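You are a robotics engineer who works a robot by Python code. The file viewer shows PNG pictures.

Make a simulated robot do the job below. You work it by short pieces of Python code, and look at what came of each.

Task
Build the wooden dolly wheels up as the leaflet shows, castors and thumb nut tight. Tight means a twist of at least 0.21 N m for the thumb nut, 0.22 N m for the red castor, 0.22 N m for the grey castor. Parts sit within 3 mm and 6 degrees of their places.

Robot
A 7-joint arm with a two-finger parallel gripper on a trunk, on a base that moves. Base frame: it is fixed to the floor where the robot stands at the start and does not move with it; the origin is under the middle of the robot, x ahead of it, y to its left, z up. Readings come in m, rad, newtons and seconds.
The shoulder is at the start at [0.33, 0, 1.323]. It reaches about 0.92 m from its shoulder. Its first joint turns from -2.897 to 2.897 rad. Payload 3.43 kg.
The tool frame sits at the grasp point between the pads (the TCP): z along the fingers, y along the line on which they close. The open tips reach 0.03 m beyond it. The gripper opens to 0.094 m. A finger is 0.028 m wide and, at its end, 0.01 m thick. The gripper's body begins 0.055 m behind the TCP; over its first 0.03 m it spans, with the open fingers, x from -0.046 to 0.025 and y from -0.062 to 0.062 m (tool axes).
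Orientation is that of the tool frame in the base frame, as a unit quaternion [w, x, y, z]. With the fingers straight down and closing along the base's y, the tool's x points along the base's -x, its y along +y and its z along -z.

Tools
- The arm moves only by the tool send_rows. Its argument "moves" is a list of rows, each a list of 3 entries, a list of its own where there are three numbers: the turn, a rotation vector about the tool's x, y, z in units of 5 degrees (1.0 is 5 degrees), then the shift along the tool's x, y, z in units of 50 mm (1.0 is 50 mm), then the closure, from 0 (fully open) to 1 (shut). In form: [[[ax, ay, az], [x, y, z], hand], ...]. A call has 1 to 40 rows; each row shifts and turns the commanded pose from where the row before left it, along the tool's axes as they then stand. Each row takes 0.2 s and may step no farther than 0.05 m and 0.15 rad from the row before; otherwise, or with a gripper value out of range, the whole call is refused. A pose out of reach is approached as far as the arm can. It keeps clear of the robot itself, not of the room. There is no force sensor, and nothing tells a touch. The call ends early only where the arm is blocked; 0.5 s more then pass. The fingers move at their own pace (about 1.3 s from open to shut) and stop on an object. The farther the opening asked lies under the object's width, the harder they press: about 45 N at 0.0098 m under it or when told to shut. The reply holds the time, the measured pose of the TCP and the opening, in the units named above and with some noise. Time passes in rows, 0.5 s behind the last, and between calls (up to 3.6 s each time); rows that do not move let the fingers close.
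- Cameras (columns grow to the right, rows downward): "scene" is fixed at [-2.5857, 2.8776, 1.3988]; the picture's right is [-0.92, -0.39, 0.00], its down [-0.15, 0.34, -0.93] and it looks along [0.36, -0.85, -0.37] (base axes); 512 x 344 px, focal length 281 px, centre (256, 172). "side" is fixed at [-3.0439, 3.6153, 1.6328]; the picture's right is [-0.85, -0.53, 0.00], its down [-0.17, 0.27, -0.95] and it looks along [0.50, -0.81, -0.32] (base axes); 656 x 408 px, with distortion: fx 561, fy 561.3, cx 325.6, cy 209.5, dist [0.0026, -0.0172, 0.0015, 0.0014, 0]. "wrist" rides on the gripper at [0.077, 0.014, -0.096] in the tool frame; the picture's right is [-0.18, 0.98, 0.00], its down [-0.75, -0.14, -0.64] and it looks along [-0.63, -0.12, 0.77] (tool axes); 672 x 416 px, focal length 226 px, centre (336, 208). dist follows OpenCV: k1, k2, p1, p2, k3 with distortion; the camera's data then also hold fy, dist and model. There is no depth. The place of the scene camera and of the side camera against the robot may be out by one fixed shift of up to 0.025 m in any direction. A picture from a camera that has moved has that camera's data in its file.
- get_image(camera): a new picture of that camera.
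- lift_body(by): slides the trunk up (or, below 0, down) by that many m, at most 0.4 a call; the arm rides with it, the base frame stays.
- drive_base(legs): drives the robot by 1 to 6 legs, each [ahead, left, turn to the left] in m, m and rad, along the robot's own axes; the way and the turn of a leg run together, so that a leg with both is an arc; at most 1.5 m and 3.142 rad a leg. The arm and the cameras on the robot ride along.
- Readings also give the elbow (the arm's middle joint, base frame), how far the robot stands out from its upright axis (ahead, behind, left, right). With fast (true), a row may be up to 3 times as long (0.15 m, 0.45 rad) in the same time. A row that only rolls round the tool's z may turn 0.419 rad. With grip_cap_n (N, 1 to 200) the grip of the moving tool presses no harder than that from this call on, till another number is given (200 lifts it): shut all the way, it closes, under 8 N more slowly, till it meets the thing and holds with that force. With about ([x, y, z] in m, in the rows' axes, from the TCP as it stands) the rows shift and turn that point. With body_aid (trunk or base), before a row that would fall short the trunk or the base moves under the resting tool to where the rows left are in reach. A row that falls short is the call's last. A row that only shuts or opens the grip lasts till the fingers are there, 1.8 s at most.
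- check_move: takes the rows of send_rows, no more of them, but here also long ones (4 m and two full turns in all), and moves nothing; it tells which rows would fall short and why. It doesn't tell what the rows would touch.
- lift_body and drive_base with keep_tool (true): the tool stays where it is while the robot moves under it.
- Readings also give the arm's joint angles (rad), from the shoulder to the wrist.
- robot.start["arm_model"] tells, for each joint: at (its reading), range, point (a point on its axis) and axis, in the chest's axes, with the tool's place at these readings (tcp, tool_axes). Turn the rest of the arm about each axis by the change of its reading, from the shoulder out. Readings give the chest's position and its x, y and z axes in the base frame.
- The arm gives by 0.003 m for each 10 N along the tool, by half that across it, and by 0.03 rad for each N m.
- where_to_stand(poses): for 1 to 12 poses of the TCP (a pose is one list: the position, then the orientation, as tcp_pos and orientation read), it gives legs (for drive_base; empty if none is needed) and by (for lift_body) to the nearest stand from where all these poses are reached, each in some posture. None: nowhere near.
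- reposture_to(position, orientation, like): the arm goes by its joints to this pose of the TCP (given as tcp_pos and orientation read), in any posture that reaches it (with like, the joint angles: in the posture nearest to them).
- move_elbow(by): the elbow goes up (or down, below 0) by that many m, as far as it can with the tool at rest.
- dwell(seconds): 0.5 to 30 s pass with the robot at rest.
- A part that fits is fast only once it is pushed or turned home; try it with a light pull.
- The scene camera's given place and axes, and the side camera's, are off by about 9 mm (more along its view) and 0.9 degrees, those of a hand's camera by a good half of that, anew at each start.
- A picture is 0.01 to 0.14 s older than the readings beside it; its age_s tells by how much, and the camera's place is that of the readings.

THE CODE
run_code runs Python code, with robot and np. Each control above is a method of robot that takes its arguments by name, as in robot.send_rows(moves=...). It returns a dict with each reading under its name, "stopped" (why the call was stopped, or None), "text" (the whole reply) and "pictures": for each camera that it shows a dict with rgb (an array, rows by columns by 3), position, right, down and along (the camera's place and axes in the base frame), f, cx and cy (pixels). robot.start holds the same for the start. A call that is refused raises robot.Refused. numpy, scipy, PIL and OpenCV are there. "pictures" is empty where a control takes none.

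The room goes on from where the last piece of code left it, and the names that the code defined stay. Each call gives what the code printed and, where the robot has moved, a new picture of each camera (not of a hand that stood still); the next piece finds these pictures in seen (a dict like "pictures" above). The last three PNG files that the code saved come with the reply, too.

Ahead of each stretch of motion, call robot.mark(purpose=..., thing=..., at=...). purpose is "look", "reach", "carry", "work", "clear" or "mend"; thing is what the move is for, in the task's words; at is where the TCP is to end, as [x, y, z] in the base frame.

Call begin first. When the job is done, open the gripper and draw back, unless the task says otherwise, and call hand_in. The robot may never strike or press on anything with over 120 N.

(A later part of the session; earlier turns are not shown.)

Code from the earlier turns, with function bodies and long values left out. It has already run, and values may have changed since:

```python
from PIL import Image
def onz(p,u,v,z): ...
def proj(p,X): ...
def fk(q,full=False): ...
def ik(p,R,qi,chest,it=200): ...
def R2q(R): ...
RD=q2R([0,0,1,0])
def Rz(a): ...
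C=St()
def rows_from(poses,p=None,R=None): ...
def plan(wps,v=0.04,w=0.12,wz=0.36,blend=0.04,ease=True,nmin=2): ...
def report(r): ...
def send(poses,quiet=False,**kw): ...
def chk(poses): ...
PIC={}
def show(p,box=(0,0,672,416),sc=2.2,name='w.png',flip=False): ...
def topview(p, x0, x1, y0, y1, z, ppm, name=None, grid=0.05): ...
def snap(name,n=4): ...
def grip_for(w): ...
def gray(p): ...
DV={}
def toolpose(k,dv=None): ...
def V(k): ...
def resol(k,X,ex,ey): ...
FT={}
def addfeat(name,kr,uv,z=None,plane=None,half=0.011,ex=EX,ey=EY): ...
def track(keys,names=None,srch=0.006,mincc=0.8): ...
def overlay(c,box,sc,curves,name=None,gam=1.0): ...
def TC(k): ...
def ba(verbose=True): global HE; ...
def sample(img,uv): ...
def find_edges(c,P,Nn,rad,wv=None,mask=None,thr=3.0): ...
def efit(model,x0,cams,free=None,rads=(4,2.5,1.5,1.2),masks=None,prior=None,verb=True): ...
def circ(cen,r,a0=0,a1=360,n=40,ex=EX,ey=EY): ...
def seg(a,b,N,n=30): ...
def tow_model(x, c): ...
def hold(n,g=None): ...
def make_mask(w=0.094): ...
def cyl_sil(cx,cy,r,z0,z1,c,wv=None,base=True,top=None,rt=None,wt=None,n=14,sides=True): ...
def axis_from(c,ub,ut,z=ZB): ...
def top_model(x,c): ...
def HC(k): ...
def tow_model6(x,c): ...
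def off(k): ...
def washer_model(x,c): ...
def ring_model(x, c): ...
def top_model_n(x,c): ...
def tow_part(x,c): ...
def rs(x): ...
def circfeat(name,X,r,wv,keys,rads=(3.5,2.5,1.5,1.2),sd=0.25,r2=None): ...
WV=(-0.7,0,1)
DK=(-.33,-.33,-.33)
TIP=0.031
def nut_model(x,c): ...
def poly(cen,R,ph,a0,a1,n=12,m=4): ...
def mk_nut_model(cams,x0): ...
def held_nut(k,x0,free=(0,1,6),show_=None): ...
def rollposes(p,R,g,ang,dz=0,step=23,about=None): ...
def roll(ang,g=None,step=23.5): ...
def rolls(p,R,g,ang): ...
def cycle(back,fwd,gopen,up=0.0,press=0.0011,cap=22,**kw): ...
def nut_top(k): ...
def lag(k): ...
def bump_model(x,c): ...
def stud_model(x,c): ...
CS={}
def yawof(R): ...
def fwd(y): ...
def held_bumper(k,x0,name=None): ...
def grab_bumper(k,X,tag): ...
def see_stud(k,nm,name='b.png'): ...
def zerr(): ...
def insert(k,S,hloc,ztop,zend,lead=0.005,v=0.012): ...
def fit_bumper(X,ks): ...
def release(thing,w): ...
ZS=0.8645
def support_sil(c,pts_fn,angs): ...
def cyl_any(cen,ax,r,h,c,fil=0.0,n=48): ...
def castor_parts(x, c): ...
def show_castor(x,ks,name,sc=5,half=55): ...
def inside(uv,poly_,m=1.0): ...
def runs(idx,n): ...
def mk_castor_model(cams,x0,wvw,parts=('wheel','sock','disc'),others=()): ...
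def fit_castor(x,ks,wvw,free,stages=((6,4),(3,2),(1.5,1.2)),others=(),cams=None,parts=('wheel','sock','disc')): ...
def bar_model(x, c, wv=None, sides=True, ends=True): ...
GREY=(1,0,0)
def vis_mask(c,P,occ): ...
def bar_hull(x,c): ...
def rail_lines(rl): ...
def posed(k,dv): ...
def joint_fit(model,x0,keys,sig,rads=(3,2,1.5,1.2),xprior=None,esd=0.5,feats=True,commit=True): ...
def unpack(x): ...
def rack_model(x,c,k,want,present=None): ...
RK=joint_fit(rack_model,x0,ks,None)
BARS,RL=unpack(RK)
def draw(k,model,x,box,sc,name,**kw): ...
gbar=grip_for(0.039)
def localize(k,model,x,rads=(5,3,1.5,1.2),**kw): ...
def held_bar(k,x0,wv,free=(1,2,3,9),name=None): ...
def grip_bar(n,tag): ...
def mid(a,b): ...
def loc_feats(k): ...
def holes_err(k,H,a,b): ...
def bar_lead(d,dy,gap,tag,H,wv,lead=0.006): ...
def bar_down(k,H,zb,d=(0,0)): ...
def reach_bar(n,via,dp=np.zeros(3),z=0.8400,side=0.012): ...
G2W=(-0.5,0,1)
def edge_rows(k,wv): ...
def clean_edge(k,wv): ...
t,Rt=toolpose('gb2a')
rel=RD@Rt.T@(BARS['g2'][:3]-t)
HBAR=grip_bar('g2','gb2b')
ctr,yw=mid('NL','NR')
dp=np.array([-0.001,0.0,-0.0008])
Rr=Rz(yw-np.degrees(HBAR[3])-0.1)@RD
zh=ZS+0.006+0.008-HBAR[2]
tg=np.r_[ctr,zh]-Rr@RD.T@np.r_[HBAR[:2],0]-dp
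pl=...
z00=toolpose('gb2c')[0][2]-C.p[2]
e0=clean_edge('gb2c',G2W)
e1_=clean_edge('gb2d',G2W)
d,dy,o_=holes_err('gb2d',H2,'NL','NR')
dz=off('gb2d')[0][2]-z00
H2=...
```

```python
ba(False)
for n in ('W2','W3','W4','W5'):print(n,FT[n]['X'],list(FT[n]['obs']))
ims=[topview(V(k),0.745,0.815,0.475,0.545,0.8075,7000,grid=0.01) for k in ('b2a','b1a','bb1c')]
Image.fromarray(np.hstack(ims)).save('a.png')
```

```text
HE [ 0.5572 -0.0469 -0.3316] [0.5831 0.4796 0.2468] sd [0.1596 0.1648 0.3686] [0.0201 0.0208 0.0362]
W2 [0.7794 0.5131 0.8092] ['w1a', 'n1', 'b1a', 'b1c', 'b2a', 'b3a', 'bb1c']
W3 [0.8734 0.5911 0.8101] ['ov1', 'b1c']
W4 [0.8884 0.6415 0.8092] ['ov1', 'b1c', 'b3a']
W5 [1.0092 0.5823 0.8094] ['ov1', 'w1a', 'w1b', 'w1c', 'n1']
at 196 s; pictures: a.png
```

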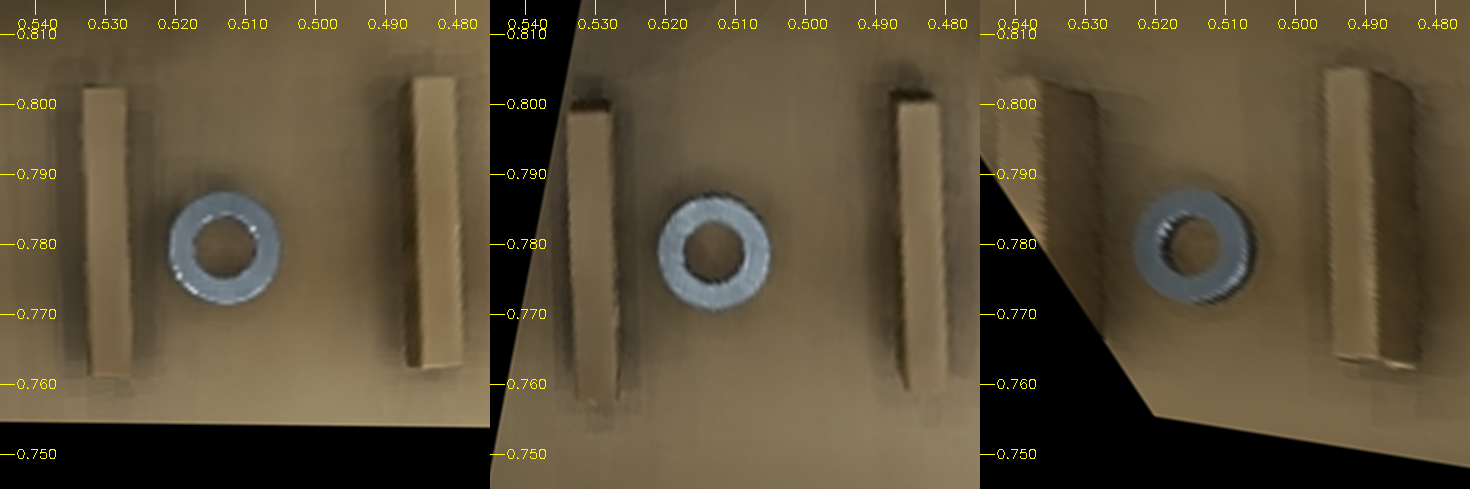

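```python
release('grey bar',0.036)
gwo=grip_for(0.028);gw=grip_for(0.011)
def hover_washer(n,yaw,via,offs=0.0,dp=np.array([-0.0015,0.0003,-0.0015]),zapp=0.03):
    X=FT[n]['X'];Rr=Rz(yaw)@RD;tg=np.r_[X[:2],0.8485]+offs*fwd(yaw)-dp
    robot.mark(purpose='reach',thing='washer',at=[tg[0],tg[1],0.8385])
    pl=plan(via+[(tg+[0,0,zapp],Rr,gwo,0.04),(tg,Rr,gwo,0.016)],blend=0.018,v=0.046)
    send(pl);k='h'+n;snap(k,4);track([k],srch=0.004)
    for m_ in ('W2','W3','W4','W5'):
        if m_ not in TAKEN:circfeat(m_,None,0.008,WV,[k])
    circfeat('TH',None,0.0105,(-1,0,0.5),[k])
    loc_feats(k);print(off(k))
    t,Rt=toolpose(k);c=V(k)
    w_=efit(washer_model,[X[0],X[1],0.8091,0.008,0.0042],[c],free=[0,1,3,4],rads=(4,2.5,1.5,1))
    print('washer',w_,'in hand frame',RD@Rt.T@(w_[:3]-t)*1000)
    overlay(c,(280,110,400,210),6,[(P,(0,255,0)) for P,N,_ in washer_model(w_,0)],'a.png',gam=0.7)
    return k,w_
TAKEN={'W1'}
k,w_=hover_washer('W2',-88.4,[(C.p+[0.003,0,0.035],C.R,C.g,0.022),(np.array([0.755,0.30,0.925]),C.R,gwo),(np.array([0.778,0.47,0.905]),C.R,gwo)],offs=0.0046)
```

```text
t 198.8 stop None tcp [0.7535 0.303  0.9229] err mm [ -27.5 -205.2   72.9] rot err deg [-0.24  0.08  0.18] w 0.0283
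   q [-0.703, 1.834, 2.555, 2.391, -0.915, -0.735, -0.304] chest [0.5508, 0.2701, 1.3201]
{'hW2': 17}
   TH hW2 [810.7 360.5  10.8] 1.0 
   hW2 feat 18 edges 0 dv [-0.33  0.35  0.15] [ 0.034 -0.027 -0.046] sd [0.12 0.1  0.33] [0.027 0.06  0.016]
(array([-0.0279, -0.2049,  0.0734]), array([-0.0052,  0.0001,  0.0015]))
  fit n 0 med res nan
washer [0.7794 0.5131 0.8091 0.008  0.0042] in hand frame [-209.4913   32.4537 -113.2074]
at 199 s; pictures: scene, wrist, side, a.png
```

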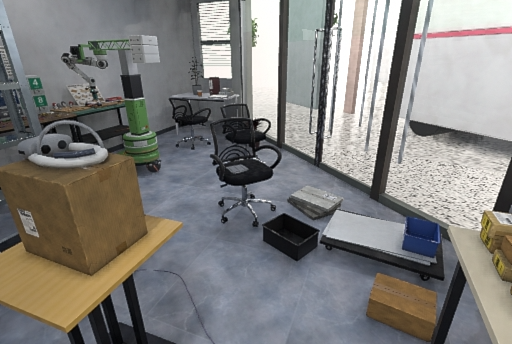

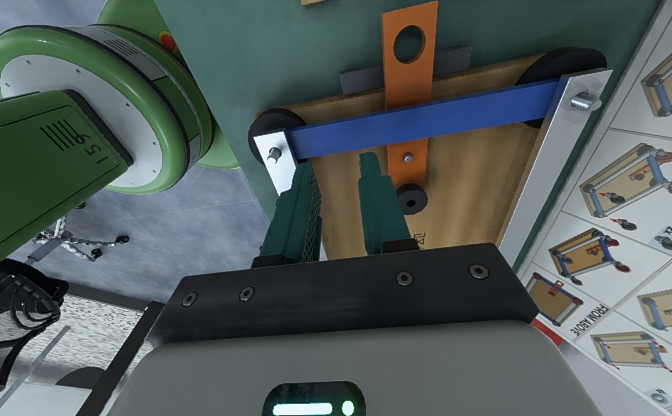

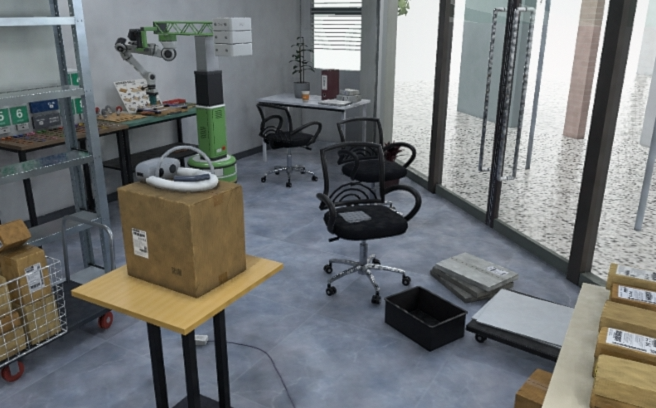

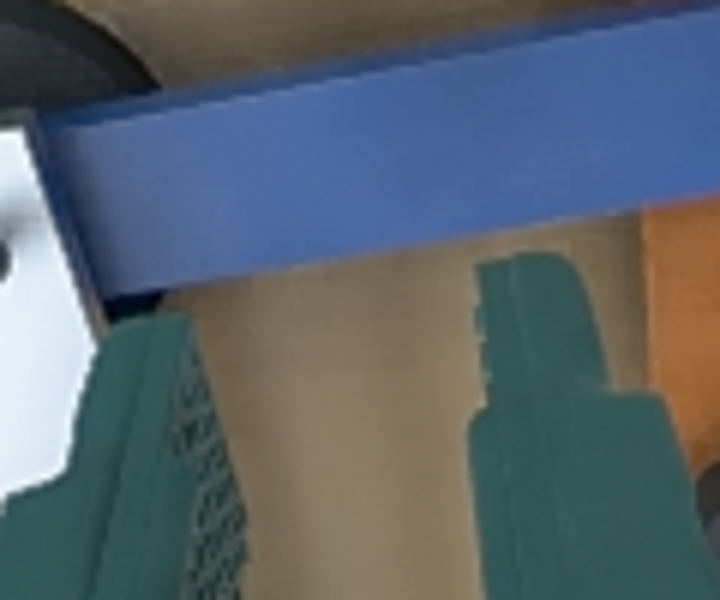

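```python
print(C.last['text'])
print({k:v for k,v in C.last.items() if k not in('text','pictures')}.keys())
```

```text
clock: 198.8
tcp_pos: [0.7535, 0.303, 0.9229]
orientation: [0.001, 0.696, 0.718, -0.002]
grip_width: 0.0283
joint angles: [-0.703, 1.834, 2.555, 2.391, -0.915, -0.735, -0.304]
elbow: [0.8436, 0.4894, 1.3892]
out of reach, approached as far as the arm can: row 7 (row 7: the arm would meet the robot's body; short by 0.036 m and 0.0 rad)
joints allow a turn about the tool's z of: [3.316, 0.0]
trunk travel left (down, up): [-0.516, 0.094]
robot x, y, heading: [0.221, 0.2695, 0.002]
stands out: [0.7, 0.45, 0.321, 0.32]
chest position: [0.5508, 0.2701, 1.3201]
chest axes: [[1.0, -0.0002, -0.0001], [0.0002, 1.0, 0.0], [0.0001, 0.0, 1.0]]
dict_keys(['stopped', 'clock', 'tcp_pos', 'orientation', 'grip_width', 'joint angles', 'elbow', 'out of reach, approached as far as the arm can', "joints allow a turn about the tool's z of", 'trunk travel left (down, up)', 'robot x, y, heading', 'stands out', 'chest position', 'chest axes'])
at 199 s; pictures: none, as the robot has not moved
```

```python
def send(poses,quiet=False,**kw):
    r=None
    for i in range(0,len(poses),40):
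        ps=poses[i:i+40]
        r=robot.send_rows(moves=rows_from(ps),**kw)
        C.p,C.R,C.g=np.array(ps[-1][0]),ps[-1][1],ps[-1][2]
        C.last=r
        short=[k for k in r if 'out of reach' in k]
        if not quiet or r['stopped'] or short: report(r)
        if r['stopped'] or short:
            print(r['text']);C.p=np.array(r['tcp_pos']);raise RuntimeError('call ended early')
    return r
def ok_move(poses):
    for i in range(1):
        t=robot.check_move(moves=rows_from(poses[:40]))['text']
        if 'every row is in reach' not in t:print(t);raise RuntimeError('not in reach')
C.p=toolpose('hW2')[0]-np.array([-0.001,0,-0.001]);print(C.p)
robot.mark(purpose='mend',thing='elbow posture on the way to the washer',at=list(C.p))
r=robot.move_elbow(by=-0.2);report(r);print(r['elbow'])
robot.mark(purpose='reach',thing='washer',at=[0.7794,0.5085,0.8385])
pl=plan([(np.array([0.775,0.44,0.915]),C.R,gwo),(np.array([0.7805,0.5082,0.895]),C.R,gwo)]);ok_move(pl)
r=send(pl);print(r['elbow'])
```

```text
[0.7541 0.3033 0.9244]
t 199.2 stop None tcp [0.7535 0.3027 0.9227] err mm [-0.6 -0.6 -1.7] rot err deg [-0.24  0.08  0.18] w 0.0283
   q [-0.702, 1.833, 2.555, 2.391, -0.915, -0.738, -0.305] chest [0.5509, 0.2702, 1.3202]
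[0.8448, 0.4888, 1.3832]
would fall short: row 1, 2, 3, 4, 5, 6, 7 (row 1: the arm would meet the robot's body; short by 0.013 m and 0.0 rad; another posture of the arm reaches the last pose; with body_aid the robot looks for a place from which the rows are in reach)
Traceback (most recent call last):
  File "code90", line 22, in <module>
    pl=plan([(np.array([0.775,0.44,0.915]),C.R,gwo),(np.array([0.7805,0.5082,0.895]),C.R,gwo)]);ok_move(pl)
                                                                                                ~~~~~~~^^^^
  File "code90", line 17, in ok_move
    if 'every row is in reach' not in t:print(t);raise RuntimeError('not in reach')
                                                 ^^^^^^^^^^^^^^^^^^^^^^^^^^^^^^^^^^
RuntimeError: not in reach
at 199 s; pictures: scene, wrist, side
```

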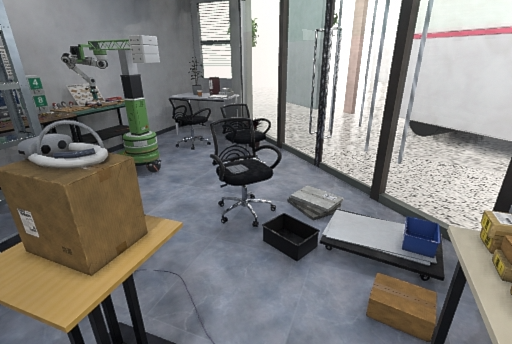

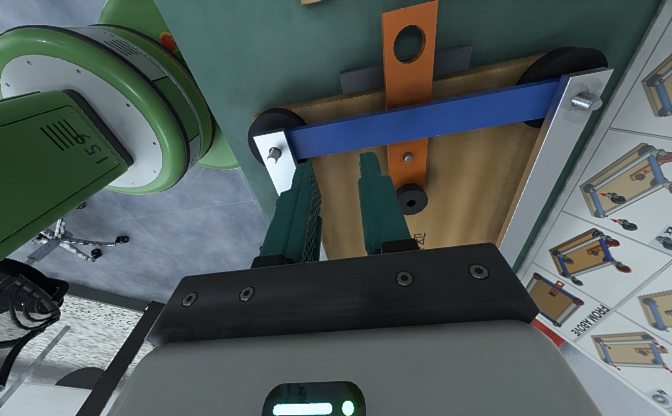

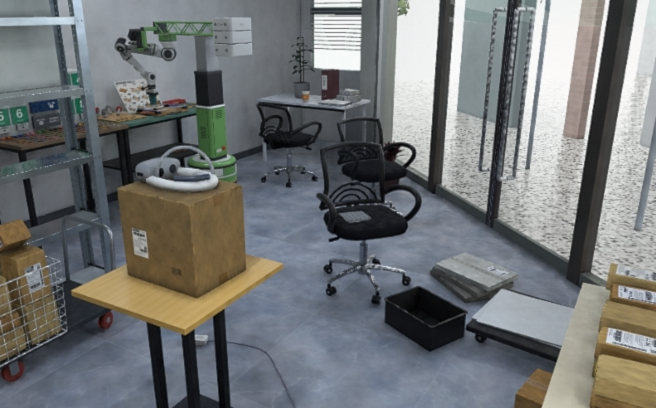

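```python
print(C.last['text'])
def tell(pl,tag):print(tag,'->',robot.check_move(moves=rows_from(pl[:40]))['text'])
tell(plan([(C.p+[0.05,0,0],C.R,gwo)]),'+x')
tell(plan([(C.p+[0,0,-0.02],C.R,gwo)]),'-z')
tell(plan([(C.p+[0,-0.05,0],C.R,gwo)]),'-y')
tell(plan([(C.p,Rz(40)@C.R,gwo)]),'yaw+')
tell(plan([(C.p+[0.04,0.02,-0.01],Rz(20)@C.R,gwo),(np.array([0.7805,0.5082,0.895]),Rz(1.6)@RD,gwo)]),'out and turn')
tell(plan([(C.p+[0.07,0.03,-0.01],C.R,gwo),(np.array([0.81,0.45,0.905]),C.R,gwo),(np.array([0.7805,0.5082,0.88]),C.R,gwo)]),'round')
```

```text
clock: 199.2
tcp_pos: [0.7535, 0.3027, 0.9227]
orientation: [0.001, 0.696, 0.718, -0.002]
grip_width: 0.0283
joint angles: [-0.702, 1.833, 2.555, 2.391, -0.915, -0.738, -0.305]
elbow: [0.8448, 0.4888, 1.3832]
out of reach, approached as far as the arm can: row 1
trunk travel left (down, up): [-0.516, 0.094]
robot x, y, heading: [0.221, 0.2696, 0.002]
stands out: [0.701, 0.45, 0.32, 0.32]
chest position: [0.5509, 0.2702, 1.3202]
chest axes: [[1.0, -0.0001, -0.0002], [0.0001, 1.0, -0.0001], [0.0002, 0.0001, 1.0]]
+x -> every row is in reach
-z -> would fall short: row 1, 2 (row 1: the arm would meet the robot's body; short by 0.006 m and 0.0 rad; another posture of the arm reaches the last pose; with body_aid the robot looks for a place from which the rows are in reach)
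-y -> every row is in reach
yaw+ -> every row is in reach
out and turn -> would fall short: row 1, 2, 3, 4, 5, 6, 7, 8, 9, 10, 11, 12, 13, 14 (row 1: the arm would meet the robot's body; short by 0.004 m and 0.035 rad; another posture of the arm reaches the last pose; with body_aid the robot looks for a place from which the rows are in reach)
round -> would fall short: row 1, 2, 3, 4, 5, 6, 7, 8, 9 (row 1: the arm would meet the robot's body; short by 0.007 m and 0.0 rad; another posture of the arm reaches the last pose; with body_aid the robot looks for a place from which the rows are in reach)
at 199 s; pictures: scene, wrist, side
```

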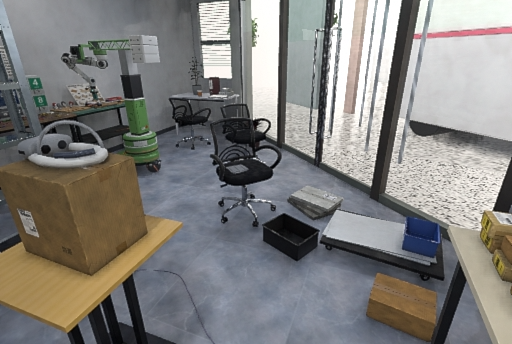

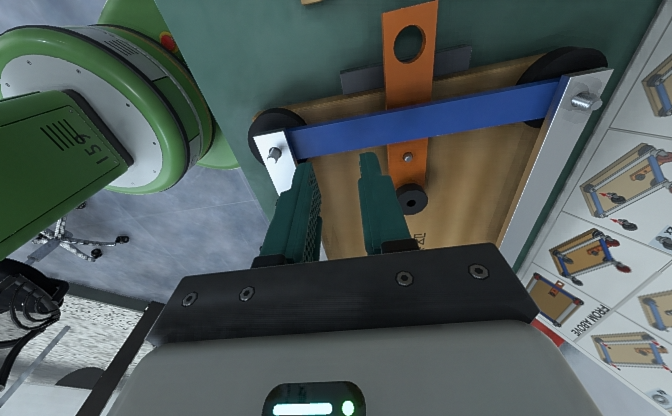

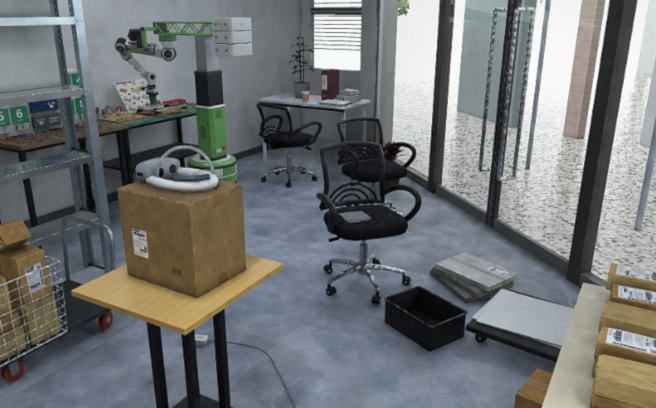

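```python
X=FT['W3']['X']
for nm,via in [('A',[(C.p+[0.04,0,0],Rz(20)@C.R,gwo),(np.array([0.83,0.40,0.925]),Rz(-25)@RD,gwo)]),
               ('B',[(C.p+[0.06,-0.005,0.003],Rz(35)@C.R,gwo),(np.array([0.85,0.40,0.925]),Rz(-15)@RD,gwo)]),
               ('C',[(C.p+[0.07,-0.01,0.003],Rz(55)@C.R,gwo),(np.array([0.85,0.40,0.925]),Rz(0)@RD,gwo)])]:
    tell(plan(via+[(np.array([0.872,0.585,0.89]),Rz(10)@RD,gwo),(np.array([0.874,0.592,0.85]),Rz(10)@RD,gwo)]),nm)
```

```text
A -> would fall short: row 5, 6, 7, 8, 9, 10, 11, 12, 13, 14, 15, 16, 17 (row 5: the arm would meet the robot's body; short by 0.015 m and 0.105 rad; another posture of the arm reaches the last pose; with body_aid the robot looks for a place from which the rows are in reach)
B -> would fall short: row 7, 8, 9, 10, 11, 12, 13, 14, 15, 16, 17, 18 (row 7: the arm would meet the robot's body; short by 0.015 m and 0.105 rad; another posture of the arm reaches the last pose; with body_aid the robot looks for a place from which the rows are in reach)
C -> would fall short: row 10, 11, 12, 13, 14, 15, 16, 17, 18, 19, 20, 21 (row 10: the arm would meet the robot's body; short by 0.007 m and 0.035 rad; another posture of the arm reaches the last pose; with body_aid the robot looks for a place from which the rows are in reach)
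at 199 s; pictures: scene, wrist, side
```

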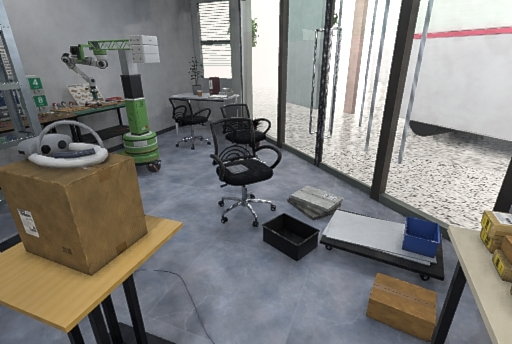

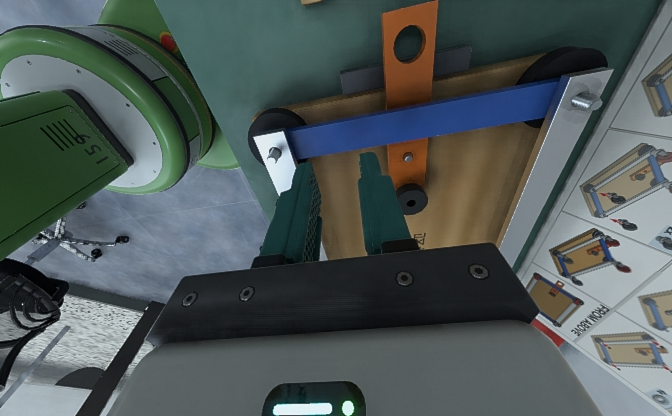

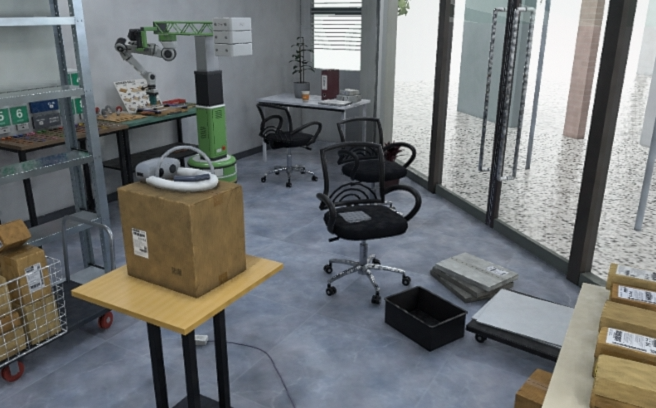

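```python
ch=np.array(C.last['chest position']);qc=np.array(C.last['joint angles'])
def elbow(q):return fk(q,True)[2][3]+ch
def selfmotion(q,p,R,steps=14,d=0.12):
    out=[];q=np.array(q)
    for i in range(steps):
        pp,RR,pts,axs=fk(q,True);J=np.vstack([np.cross(axs,pp-pts).T,axs.T]);n=np.linalg.svd(J)[2][-1]
        if (elbow(q+0.01*n)-elbow(q))[2]>0:n=-n
        q,e=ik(p,R,q+d*n,ch);out.append(q)
    return out
for q_ in selfmotion(qc,fk(qc)[0]+ch,fk(qc)[1])[::2]:print(np.round(q_,2),elbow(q_))
tgt=np.array([0.7805,0.5082,0.93]);Rr=Rz(-88.4)@RD
qt,e=ik(tgt,Rr,[-1.9,1.1,1.8,2.05,-1.1,-1.55,1.1],ch);print('target',qt,e,elbow(qt))
for u in np.linspace(0,1,9):
    q_=qc+(qt-qc)*u;p_,R_=fk(q_);print(np.round(p_+ch,3),'tilt',round(np.degrees(np.arccos(-R_[2,2])),1),'elbow',np.round(elbow(q_),3))
```

```text
[-0.76  1.8   2.51  2.39 -0.94 -0.78 -0.23] [0.8318 0.5086 1.3766]
[-0.89  1.73  2.43  2.38 -0.98 -0.88 -0.1 ] [0.804  0.5419 1.3525]
[-1.01  1.65  2.35  2.38 -1.   -1.    0.03] [0.7718 0.5703 1.3231]
[-1.12  1.55  2.28  2.38 -1.01 -1.12  0.15] [0.7363 0.5919 1.2892]
[-1.24  1.44  2.21  2.38 -1.   -1.25  0.26] [0.6988 0.6053 1.2518]
[-1.35  1.33  2.15  2.38 -0.98 -1.37  0.37] [0.6608 0.6095 1.2124]
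[-1.45  1.21  2.1   2.39 -0.95 -1.5   0.48] [0.6237 0.6043 1.1724]
target [-1.9306  1.1848  1.8562  2.0504 -1.0985 -1.513   1.3531] 1.3200313284962203e-06 [0.4648 0.6006 1.1711]
[0.755 0.303 0.923] tilt 0.1 elbow [0.844 0.491 1.387]
[0.769 0.31  0.914] tilt 1.8 elbow [0.811 0.534 1.359]
[0.784 0.323 0.909] tilt 3.4 elbow [0.771 0.571 1.331]
[0.797 0.342 0.907] tilt 4.4 elbow [0.724 0.6   1.303]
[0.808 0.367 0.908] tilt 4.9 elbow [0.673 0.619 1.275]
[0.813 0.398 0.911] tilt 4.8 elbow [0.619 0.629 1.248]
[0.811 0.433 0.916] tilt 3.9 elbow [0.565 0.629 1.222]
[0.801 0.471 0.923] tilt 2.4 elbow [0.513 0.62  1.196]
[0.781 0.508 0.93 ] tilt 0.0 elbow [0.465 0.601 1.171]
at 199 s; pictures: none, as the robot has not moved
```

```python
tgt=np.array([0.7807,0.5083,0.92])
robot.mark(purpose='reach',thing='washer',at=[0.7794,0.5085,0.8385])
r=robot.reposture_to(position=[float(v) for v in tgt],orientation=R2q(Rr),like=[float(v) for v in qt])
C.p=tgt.copy();C.R=Rr;report(r);print(r['elbow'])
PIC['mid1']=PIC.pop('hW2');DV['mid1']=DV.pop('hW2');PIC['mid1']['cp']=toolpose('mid1')[0]
for f in FT.values():
    if 'hW2' in f['obs']:f['obs']['mid1']=f['obs'].pop('hW2')
assert np.linalg.norm(np.array(r['tcp_pos'])-tgt)<0.005
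def hover_washer(n,yaw,via,offs=0.0,dp=np.array([-0.0015,0.0003,-0.0015]),zapp=0.03):
    X=FT[n]['X'];Rr=Rz(yaw)@RD;tg=np.r_[X[:2],0.8485]+offs*fwd(yaw)-dp
    robot.mark(purpose='reach',thing='washer',at=[tg[0],tg[1],0.8385])
    pl=plan(via+[(tg+[0,0,zapp],Rr,gwo,0.04),(tg,Rr,gwo,0.016)],blend=0.018,v=0.046);ok_move(pl)
    r=send(pl);print('elbow',r['elbow']);k='h'+n;snap(k,4);track([k],srch=0.004)
    for m_ in ('W2','W3','W4','W5'):
        if m_ not in TAKEN:circfeat(m_,None,0.008,WV,[k])
    circfeat('TH',None,0.0105,(-1,0,0.5),[k])
    loc_feats(k);print(off(k))
    t,Rt=toolpose(k);c=V(k)
    w_=efit(washer_model,[X[0],X[1],0.8091,0.008,0.0042],[c],free=[0,1,3,4],rads=(4,2.5,1.5,1))
    print('washer',w_,'in hand frame',RD@Rt.T@(w_[:3]-t)*1000)
    overlay(c,(280,110,400,210),6,[(P,(0,255,0)) for P,N,_ in washer_model(w_,0)],'a.png',gam=0.7)
    return k,w_
k,w_=hover_washer('W2',-88.4,[],offs=0.0046,zapp=0.025)
```

```text
t 203.0 stop None tcp [0.7801 0.5093 0.9197] err mm [-0.6  1.  -0.3] rot err deg [-0.08 -0.24  0.18] w 0.0283
   q [-1.93, 1.178, 1.874, 2.035, -1.086, -1.491, 1.354] chest [0.5508, 0.2703, 1.3201]
[0.4651, 0.6011, 1.1696]
t 204.3 stop None tcp [0.7797 0.5095 0.8504] err mm [-1.3  1.3  0.4] rot err deg [-0.08 -0.24  0.18] w 0.0283
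   q [-1.929, 1.096, 1.984, 1.906, -0.979, -1.381, 1.403] chest [0.5508, 0.2703, 1.3201]
elbow [0.4687, 0.5836, 1.1401]
{'hW2': 13}
   W2 hW2 [778.6 511.7   8. ] 1.0 
   hW2 feat 14 edges 0 dv [ 0.63  0.9  -0.8 ] [-0.001 -0.047 -0.131] sd [0.11 0.17 0.26] [0.038 0.058 0.029]
(array([-0.0009,  0.0009,  0.0001]), array([-0.0028, -0.0041,  0.0029]))
  fit n 60 med res 0.092
washer [0.7794 0.513  0.8091 0.008  0.0042] in hand frame [ -4.0952  -0.7512 -40.9586]
at 204 s; pictures: scene, wrist, side, a.png
```

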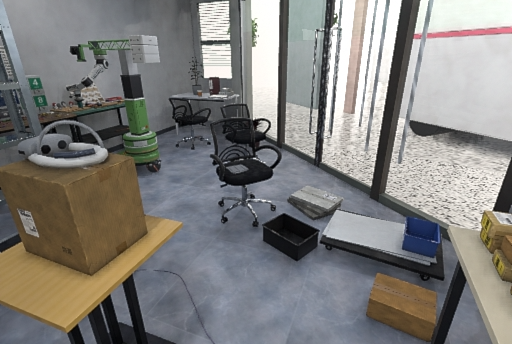

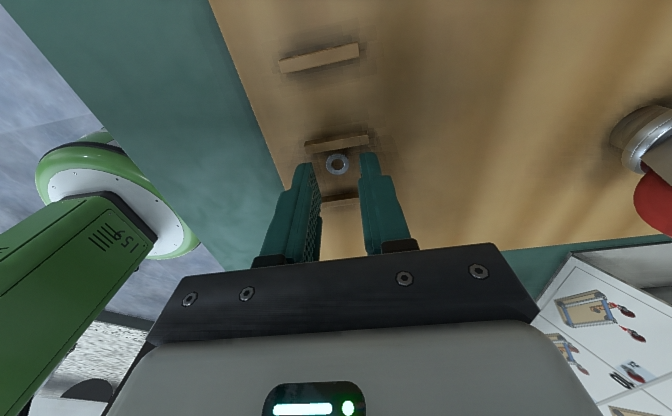

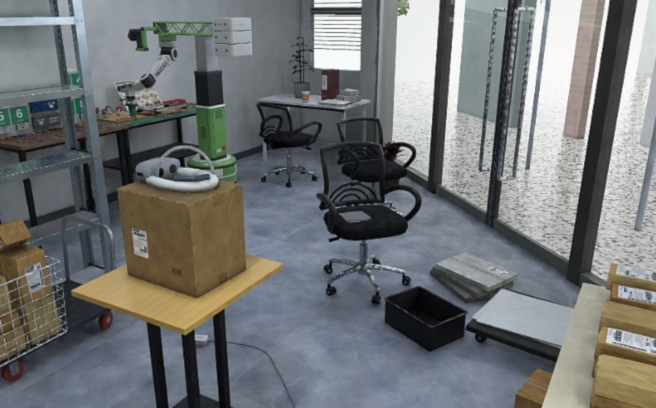

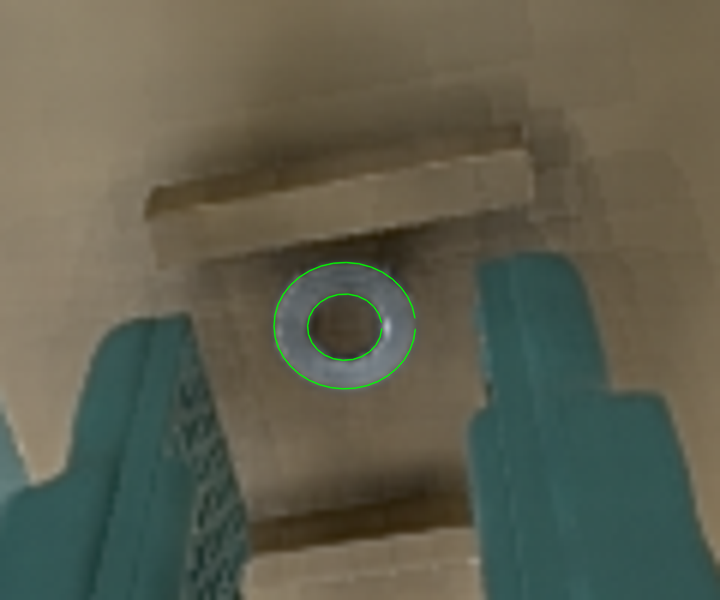

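```python
def held_washer(k,x0=None,name=None,wv=None):
    hc=HC(k)
    def md(x,c):
        m=ring_model(x,c)
        return m if wv is None else [(P,N,wv if i<2 else tuple(-np.array(wv))) for i,(P,N,_) in enumerate(m)]
    best=None
    for xs in ([x0[0]] if x0 is not None else [-0.008,-0.006,-0.004,-0.002,0,0.002]):
        x=efit(md,[xs,-0.0001,-0.0302,0.0077,0.0043,0,0,55],[hc],free=[0,1],rads=(2,1.5,1),verb=False);sc=0
        for P,N,w_ in md(x,hc):
            q,n,ok=find_edges(hc,P,N,1.2,w_);sc+=(ok*np.exp(-(((proj(hc,P)-q)*n).sum(1)/0.35)**2)).sum()
        if best is None or sc>best[0]:best=(sc,x)
    x=best[1];print('washer in hand',np.round(x[:3]*1000,2),'score',round(best[0]))
    if name:overlay(hc,(305,135,370,200),10,[(P,(0,255,0)) for P,N,_ in md(x,hc)],name,gam=0.7)
    return x
def grab_washer(n,k,w_,offs=0.0):
    t,Rt=toolpose(k);rel=RD@Rt.T@(w_[:3]-t);y=yawof(C.R)
    d=(rel[0]+offs)*fwd(y)+(rel[1]+0.0002)*fwd(y+90);tg=C.p+d+[0,0,0.8368-t[2]]
    r=send(plan([(tg+[0,0,0.004],C.R,C.g,0.005),(tg,C.R,C.g,0.003)],blend=0.001)+[(tg,C.R,gw)])
    TAKEN.add(n);snap('g'+n,4);return r['grip_width']
def carry_washer(n,nm,yaw,dirn,via,dp=np.array([-0.001,0.0005,-0.001])):
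    robot.mark(purpose='carry',thing='washer',at=[*CS[nm][:2],0.8825])
    Rr=Rz(yaw)@RD;tg=np.r_[CS[nm][:2],0.9005]+0.019*fwd(dirn)-dp
    pl=plan(via+[(tg+0.03*fwd(dirn)+[0,0,0.008],Rr,gw,0.04),(tg,Rr,gw,0.018)],blend=0.02,v=0.046,w=0.135);ok_move(pl)
    r=send(pl);print('elbow',r['elbow']);k='c'+n;snap(k,6);track([k],srch=0.004);circfeat('NH',None,0.0043,DK,[k]);circfeat('TH',None,0.0105,(-1,0,0.5),[k]);loc_feats(k);print(off(k))
    return k
w=grab_washer('W2',k,w_,0.004);print(w)
HW=held_washer('gW2',name='a.png')
assert 0.0135<w<0.0165
k=carry_washer('W2','NL',10,35,[(C.p+[0,0,0.035],C.R,gw,0.02),(np.array([0.775,0.44,0.912]),Rz(-50)@RD,gw)])
c=V(k);overlay(c,(280,110,400,210),10,[(circ([*CS['NL'][:2],ZS],0.0031)[0],(255,0,0))]+[(P,(0,255,0)) for P,N,_ in ring_model(HW,HC(k)) if False],'b.png',gam=0.8);
```

```text
t 206.2 stop None tcp [0.7802 0.5077 0.839 ] err mm [-0.3 -0.5  2.3] rot err deg [-0.    0.16  0.18] w 0.0142
   q [-1.929, 1.084, 1.998, 1.881, -0.963, -1.363, 1.412] chest [0.5505, 0.2702, 1.3201]
0.0142
washer in hand [ -4.16  -1.06 -30.2 ] score 19
t 210.1 stop None tcp [0.7188 0.3171 0.9024] err mm [ 1.  -0.8  0.9] rot err deg [ 0.1   0.12 -0.24] w 0.0141
   q [-1.92, 0.932, 2.182, 2.436, -0.726, -1.73, -0.824] chest [0.5507, 0.2708, 1.3219]
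elbow [0.4816, 0.5485, 1.0832]
{'cW2': 30}
   cW2 feat 30 edges 0 dv [ 0.04  0.81 -0.84] [-0.036 -0.077 -0.038] sd [0.26 0.18 0.31] [0.048 0.048 0.038]
(array([-0.0005,  0.0005,  0.0005]), array([ 0.0036,  0.0009, -0.0055]))
at 210 s; pictures: scene, wrist, side, a.png, b.png
```

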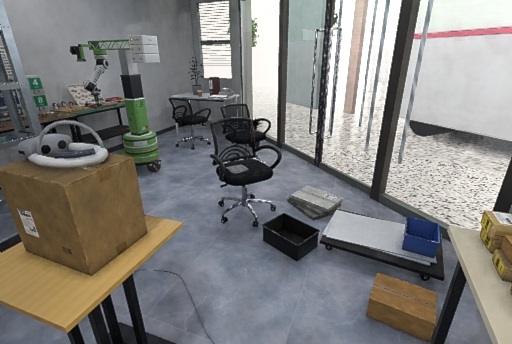

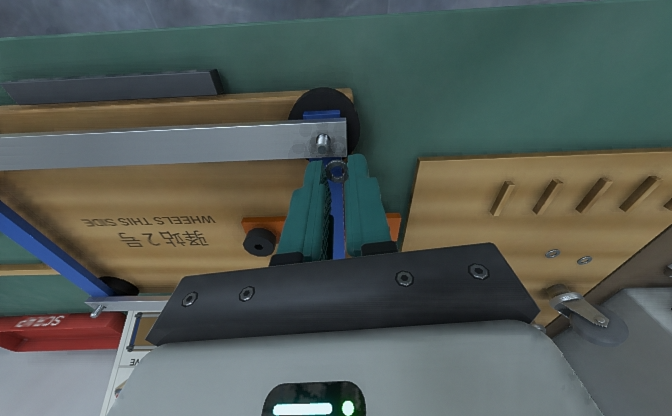

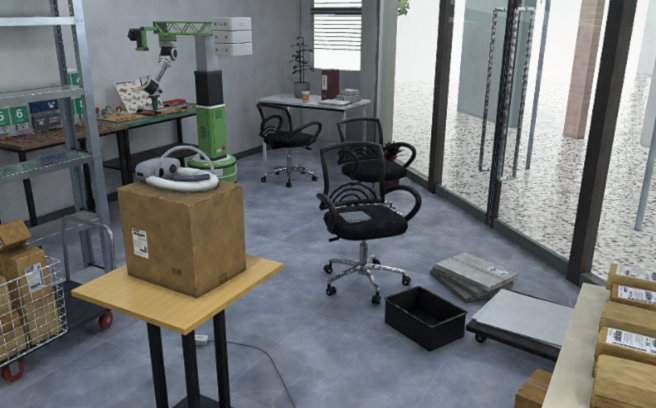

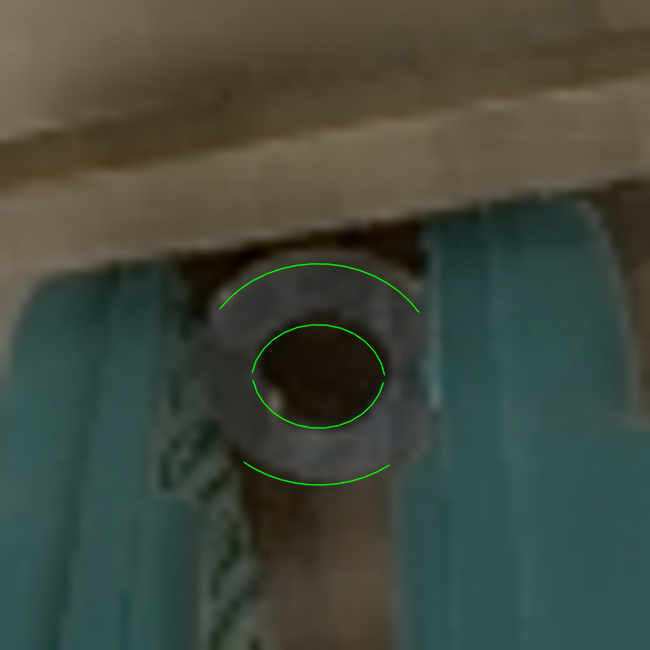

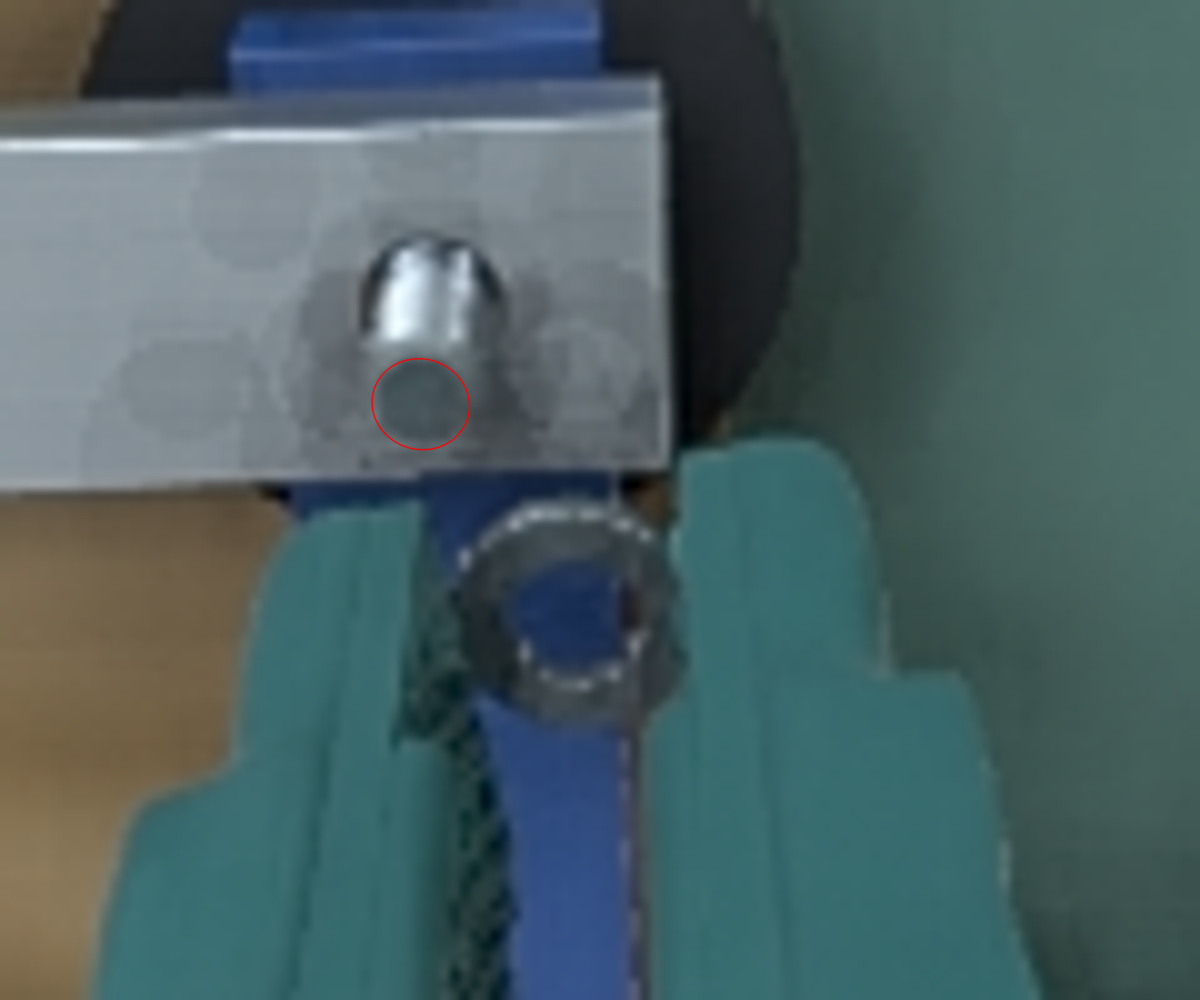

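```python
hc=HC('cW2');print(onz(hc,337.4,171.8,-0.0302)*1000,'first washer:',onz(HC('w1e'),338.2,173.3,-0.0302)*1000)
HW=held_washer('cW2',name='a.png',wv=(1,0.3,-1))
x=efit(lambda x,c:[(P,N,(1,0.3,-1) if i<2 else (-1,-0.3,1)) for i,(P,N,_) in enumerate(ring_model(x,c))],HW,[hc],free=[0,1,5],rads=(1.5,1));print(x[:3]*1000,np.degrees(x[5]))
```

```text
[ -4.7914  -0.5715 -30.2   ] first washer: [ -3.6097  -0.2668 -30.2   ]
washer in hand [ -4.97  -0.4  -30.2 ] score 23
  fit n 44 med res 0.198
[ -4.9045  -0.3852 -30.2   ] -2.865253630256939
at 210 s; pictures: a.png
```

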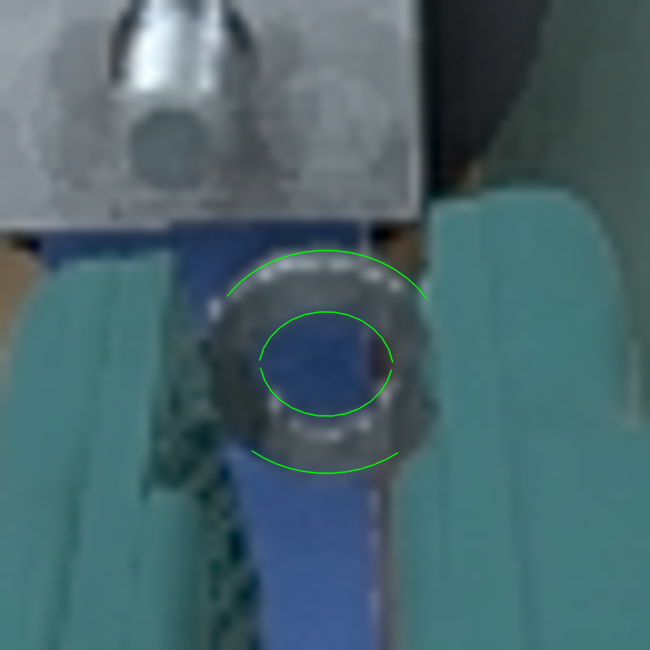

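```python
def washer_on(k,nm,hw,tag):
    hl=np.array([hw[0],hw[1],-0.031]);S=CS[nm][:2]
    t,Rt=toolpose(k);hb=t+Rt@RD.T@hl;d=S-hb[:2];gap=hb[2]-ZS;print('shift',d*1000,'gap',gap*1000)
    a=C.p+[d[0],d[1],-(gap-0.002)]
    send(plan([(a,C.R,C.g,0.009)]),quiet=True)
    k2=tag+'1';snap(k2,4);track([k2],srch=0.004);circfeat('NH',None,0.0043,DK,[k2]);circfeat('TH',None,0.0105,(-1,0,0.5),[k2]);loc_feats(k2)
    t,Rt=toolpose(k2);hb=t+Rt@RD.T@hl;d=S-hb[:2];gap=hb[2]-ZS;print('shift',d*1000,'gap',gap*1000)
    if np.linalg.norm(d)>0.0015:return False
    z0=t[2]-C.p[2];a=C.p+[d[0],d[1],0];tot=gap+0.0035
    send([(a-[0,0,tot*u],C.R,C.g) for u in (0.1,0.4,0.7,1.0)],quiet=True)
    k3=tag+'2';snap(k3,4);track([k3],srch=0.004);loc_feats(k3)
    t,Rt=toolpose(k3);hb=t+Rt@RD.T@hl;print('after lead: off',(S-hb[:2])*1000,'gap',(hb[2]-ZS)*1000,'give',(t[2]-C.p[2]-z0)*1000)
    Image.fromarray(np.hstack([overlay(HC(q_),(305,135,370,200),7,[],gam=0.7) for q_ in (k,k2,k3)])).save('a.png')
    return k3 if t[2]-C.p[2]-z0<0.0012 else False
def washer_down(k3,nm):
    t,Rt=toolpose(k3)
    send(plan([(C.p+[0,0,0.8507+TIP-t[2]],C.R,C.g,0.004)]),quiet=True)
    release('washer',0.028);k4=k3+'r';snap(k4,3)
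    overlay(HC(k4),(290,130,390,210),6,[],'b.png',gam=0.7)
k3=washer_on('cW2','NL',[-0.00485,-0.00045],'pW2');print(k3)
```

```text
shift [-11.3003  -9.7068] gap 6.477277093463574
{'pW21': 29}
   pW21 feat 29 edges 0 dv [-0.06 -0.11 -0.49] [-0.018 -0.002  0.048] sd [0.31 0.18 0.32] [0.051 0.062 0.049]
shift [ 0.6878 -0.893 ] gap 1.7215194367249387
{'pW22': 29}
   pW22 feat 29 edges 0 dv [-0.45  0.   -0.47] [ 0.028 -0.011 -0.051] sd [0.31 0.18 0.32] [0.051 0.061 0.049]
after lead: off [-0.2935  0.6505] gap -3.5277418953298945 give -0.03425580141314111
pW22
at 213 s; pictures: scene, wrist, side, a.png
```

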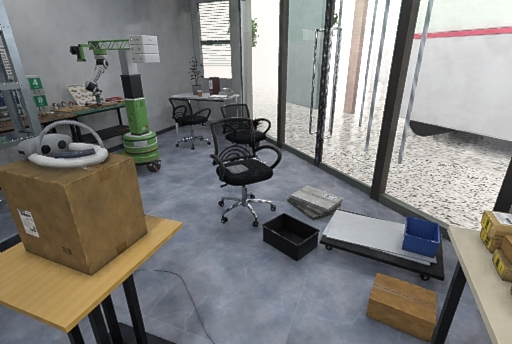

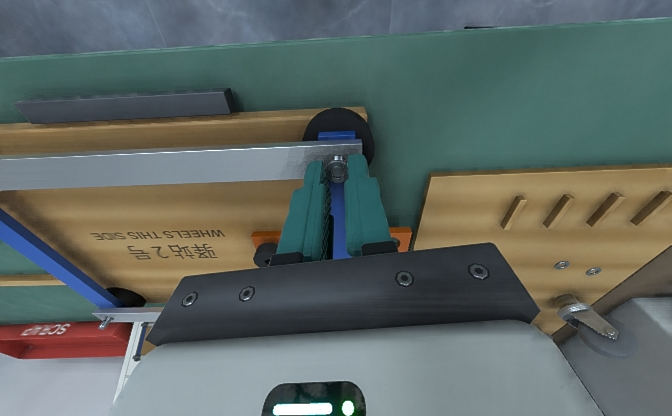

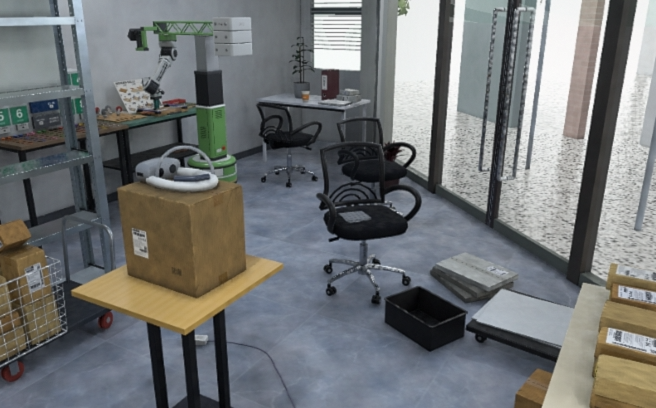

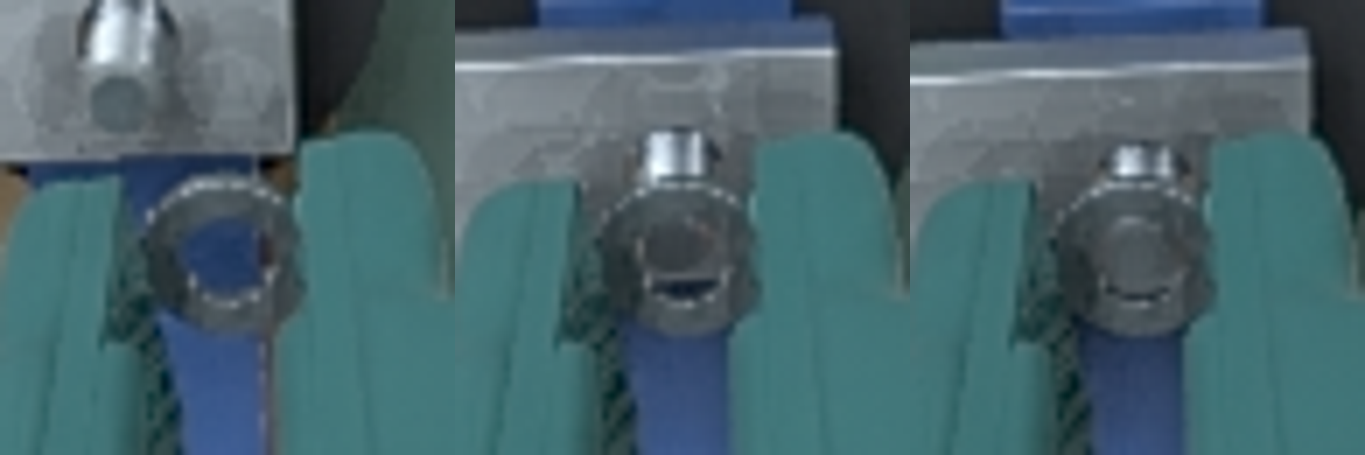

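```python
ims=[]
for q_ in ('pW21','pW22'):
    c=V(q_);im=dict(c);a=np.asarray(c['rgb']);im['rgb']=np.clip((a-30)*2.6,0,255)
    ims.append(overlay(im,(318,148,358,190),18,[(circ([*CS['NL'][:2],ZS],0.0031)[0],(255,0,0)),(circ([*CS['NL'][:2],0.85],0.0047)[0],(0,255,0))]))
    print(toolpose(q_)[0],PIC[q_]['tcp'],PIC[q_]['cp'])
Image.fromarray(np.hstack(ims)).save('a.png')
```

```text
[0.7053 0.3095 0.8972] [0.7068 0.3082 0.897 ] [0.7065 0.3082 0.897 ]
[0.7063 0.308  0.892 ] [0.7086 0.3079 0.8915] [0.7072 0.3073 0.8918]
at 213 s; pictures: a.png
```

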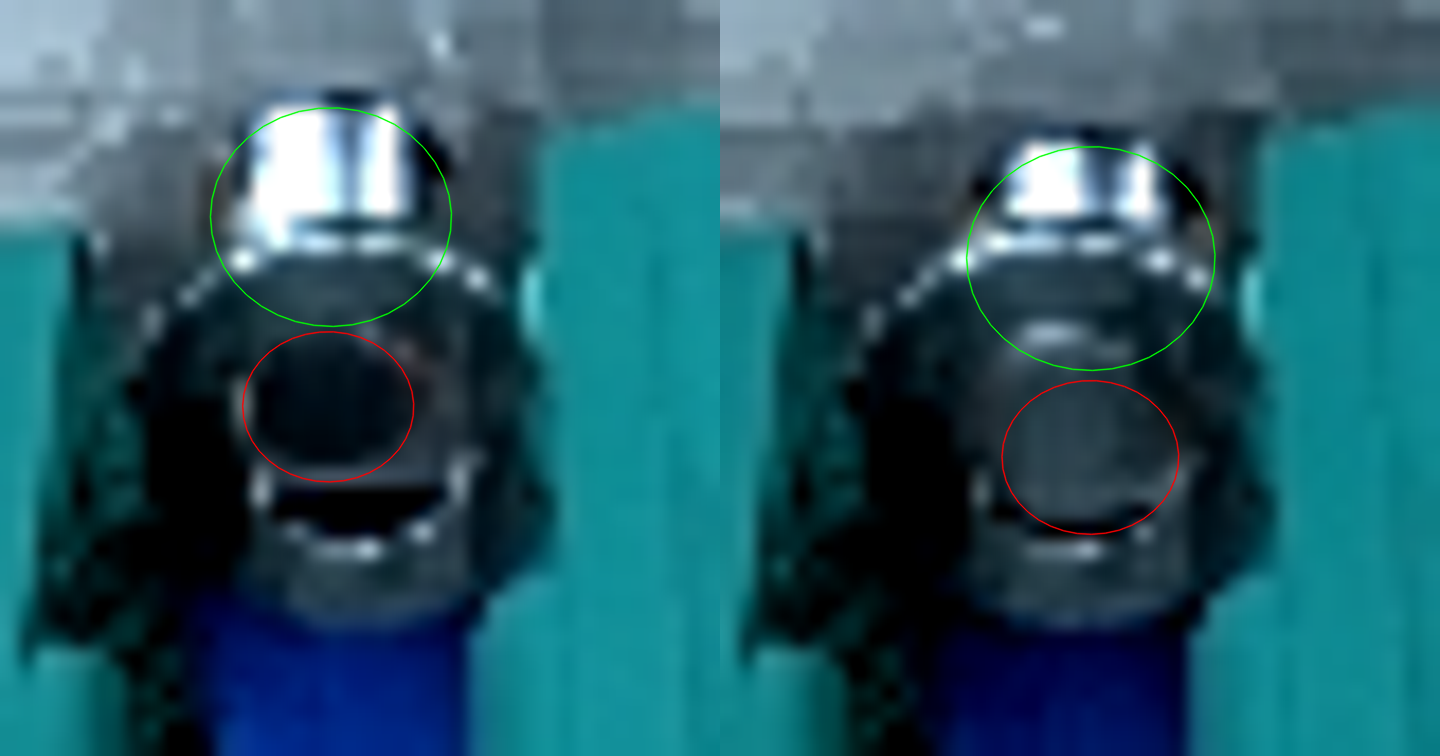

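```python
z0=toolpose('pW22')[0][2]-C.p[2];a=C.p+[-0.0005,0.0003,0]
send([(a-[0,0,dz],C.R,C.g) for dz in (0.001,0.003,0.005)])
snap('pW23',4);track(['pW23'],srch=0.004);loc_feats('pW23');give=toolpose('pW23')[0][2]-C.p[2]-z0;print('give',give*1000)
c=V('pW23');im=dict(c);im['rgb']=np.clip((np.asarray(c['rgb'])-30)*2.2,0,255)
overlay(im,(318,148,358,195),14,[(circ([*CS['NL'][:2],ZS],0.0031)[0],(255,0,0))],'a.png')
if give<0.001:washer_down('pW23','NL')
```

```text
t 213.5 stop None tcp [0.7064 0.3079 0.8867] err mm [-0.3  0.3 -0.1] rot err deg [0.11 0.01 0.1 ] w 0.0141
   q [-1.939, 0.934, 2.262, 2.433, -0.674, -1.691, -0.85] chest [0.5508, 0.2708, 1.3219]
{'pW23': 29}
   pW23 feat 29 edges 0 dv [-0.2   0.09 -0.72] [ 0.005  0.015 -0.012] sd [0.31 0.17 0.31] [0.05  0.061 0.049]
give 0.005025146751935772
at 215 s; pictures: scene, wrist, side, a.png, b.png
```

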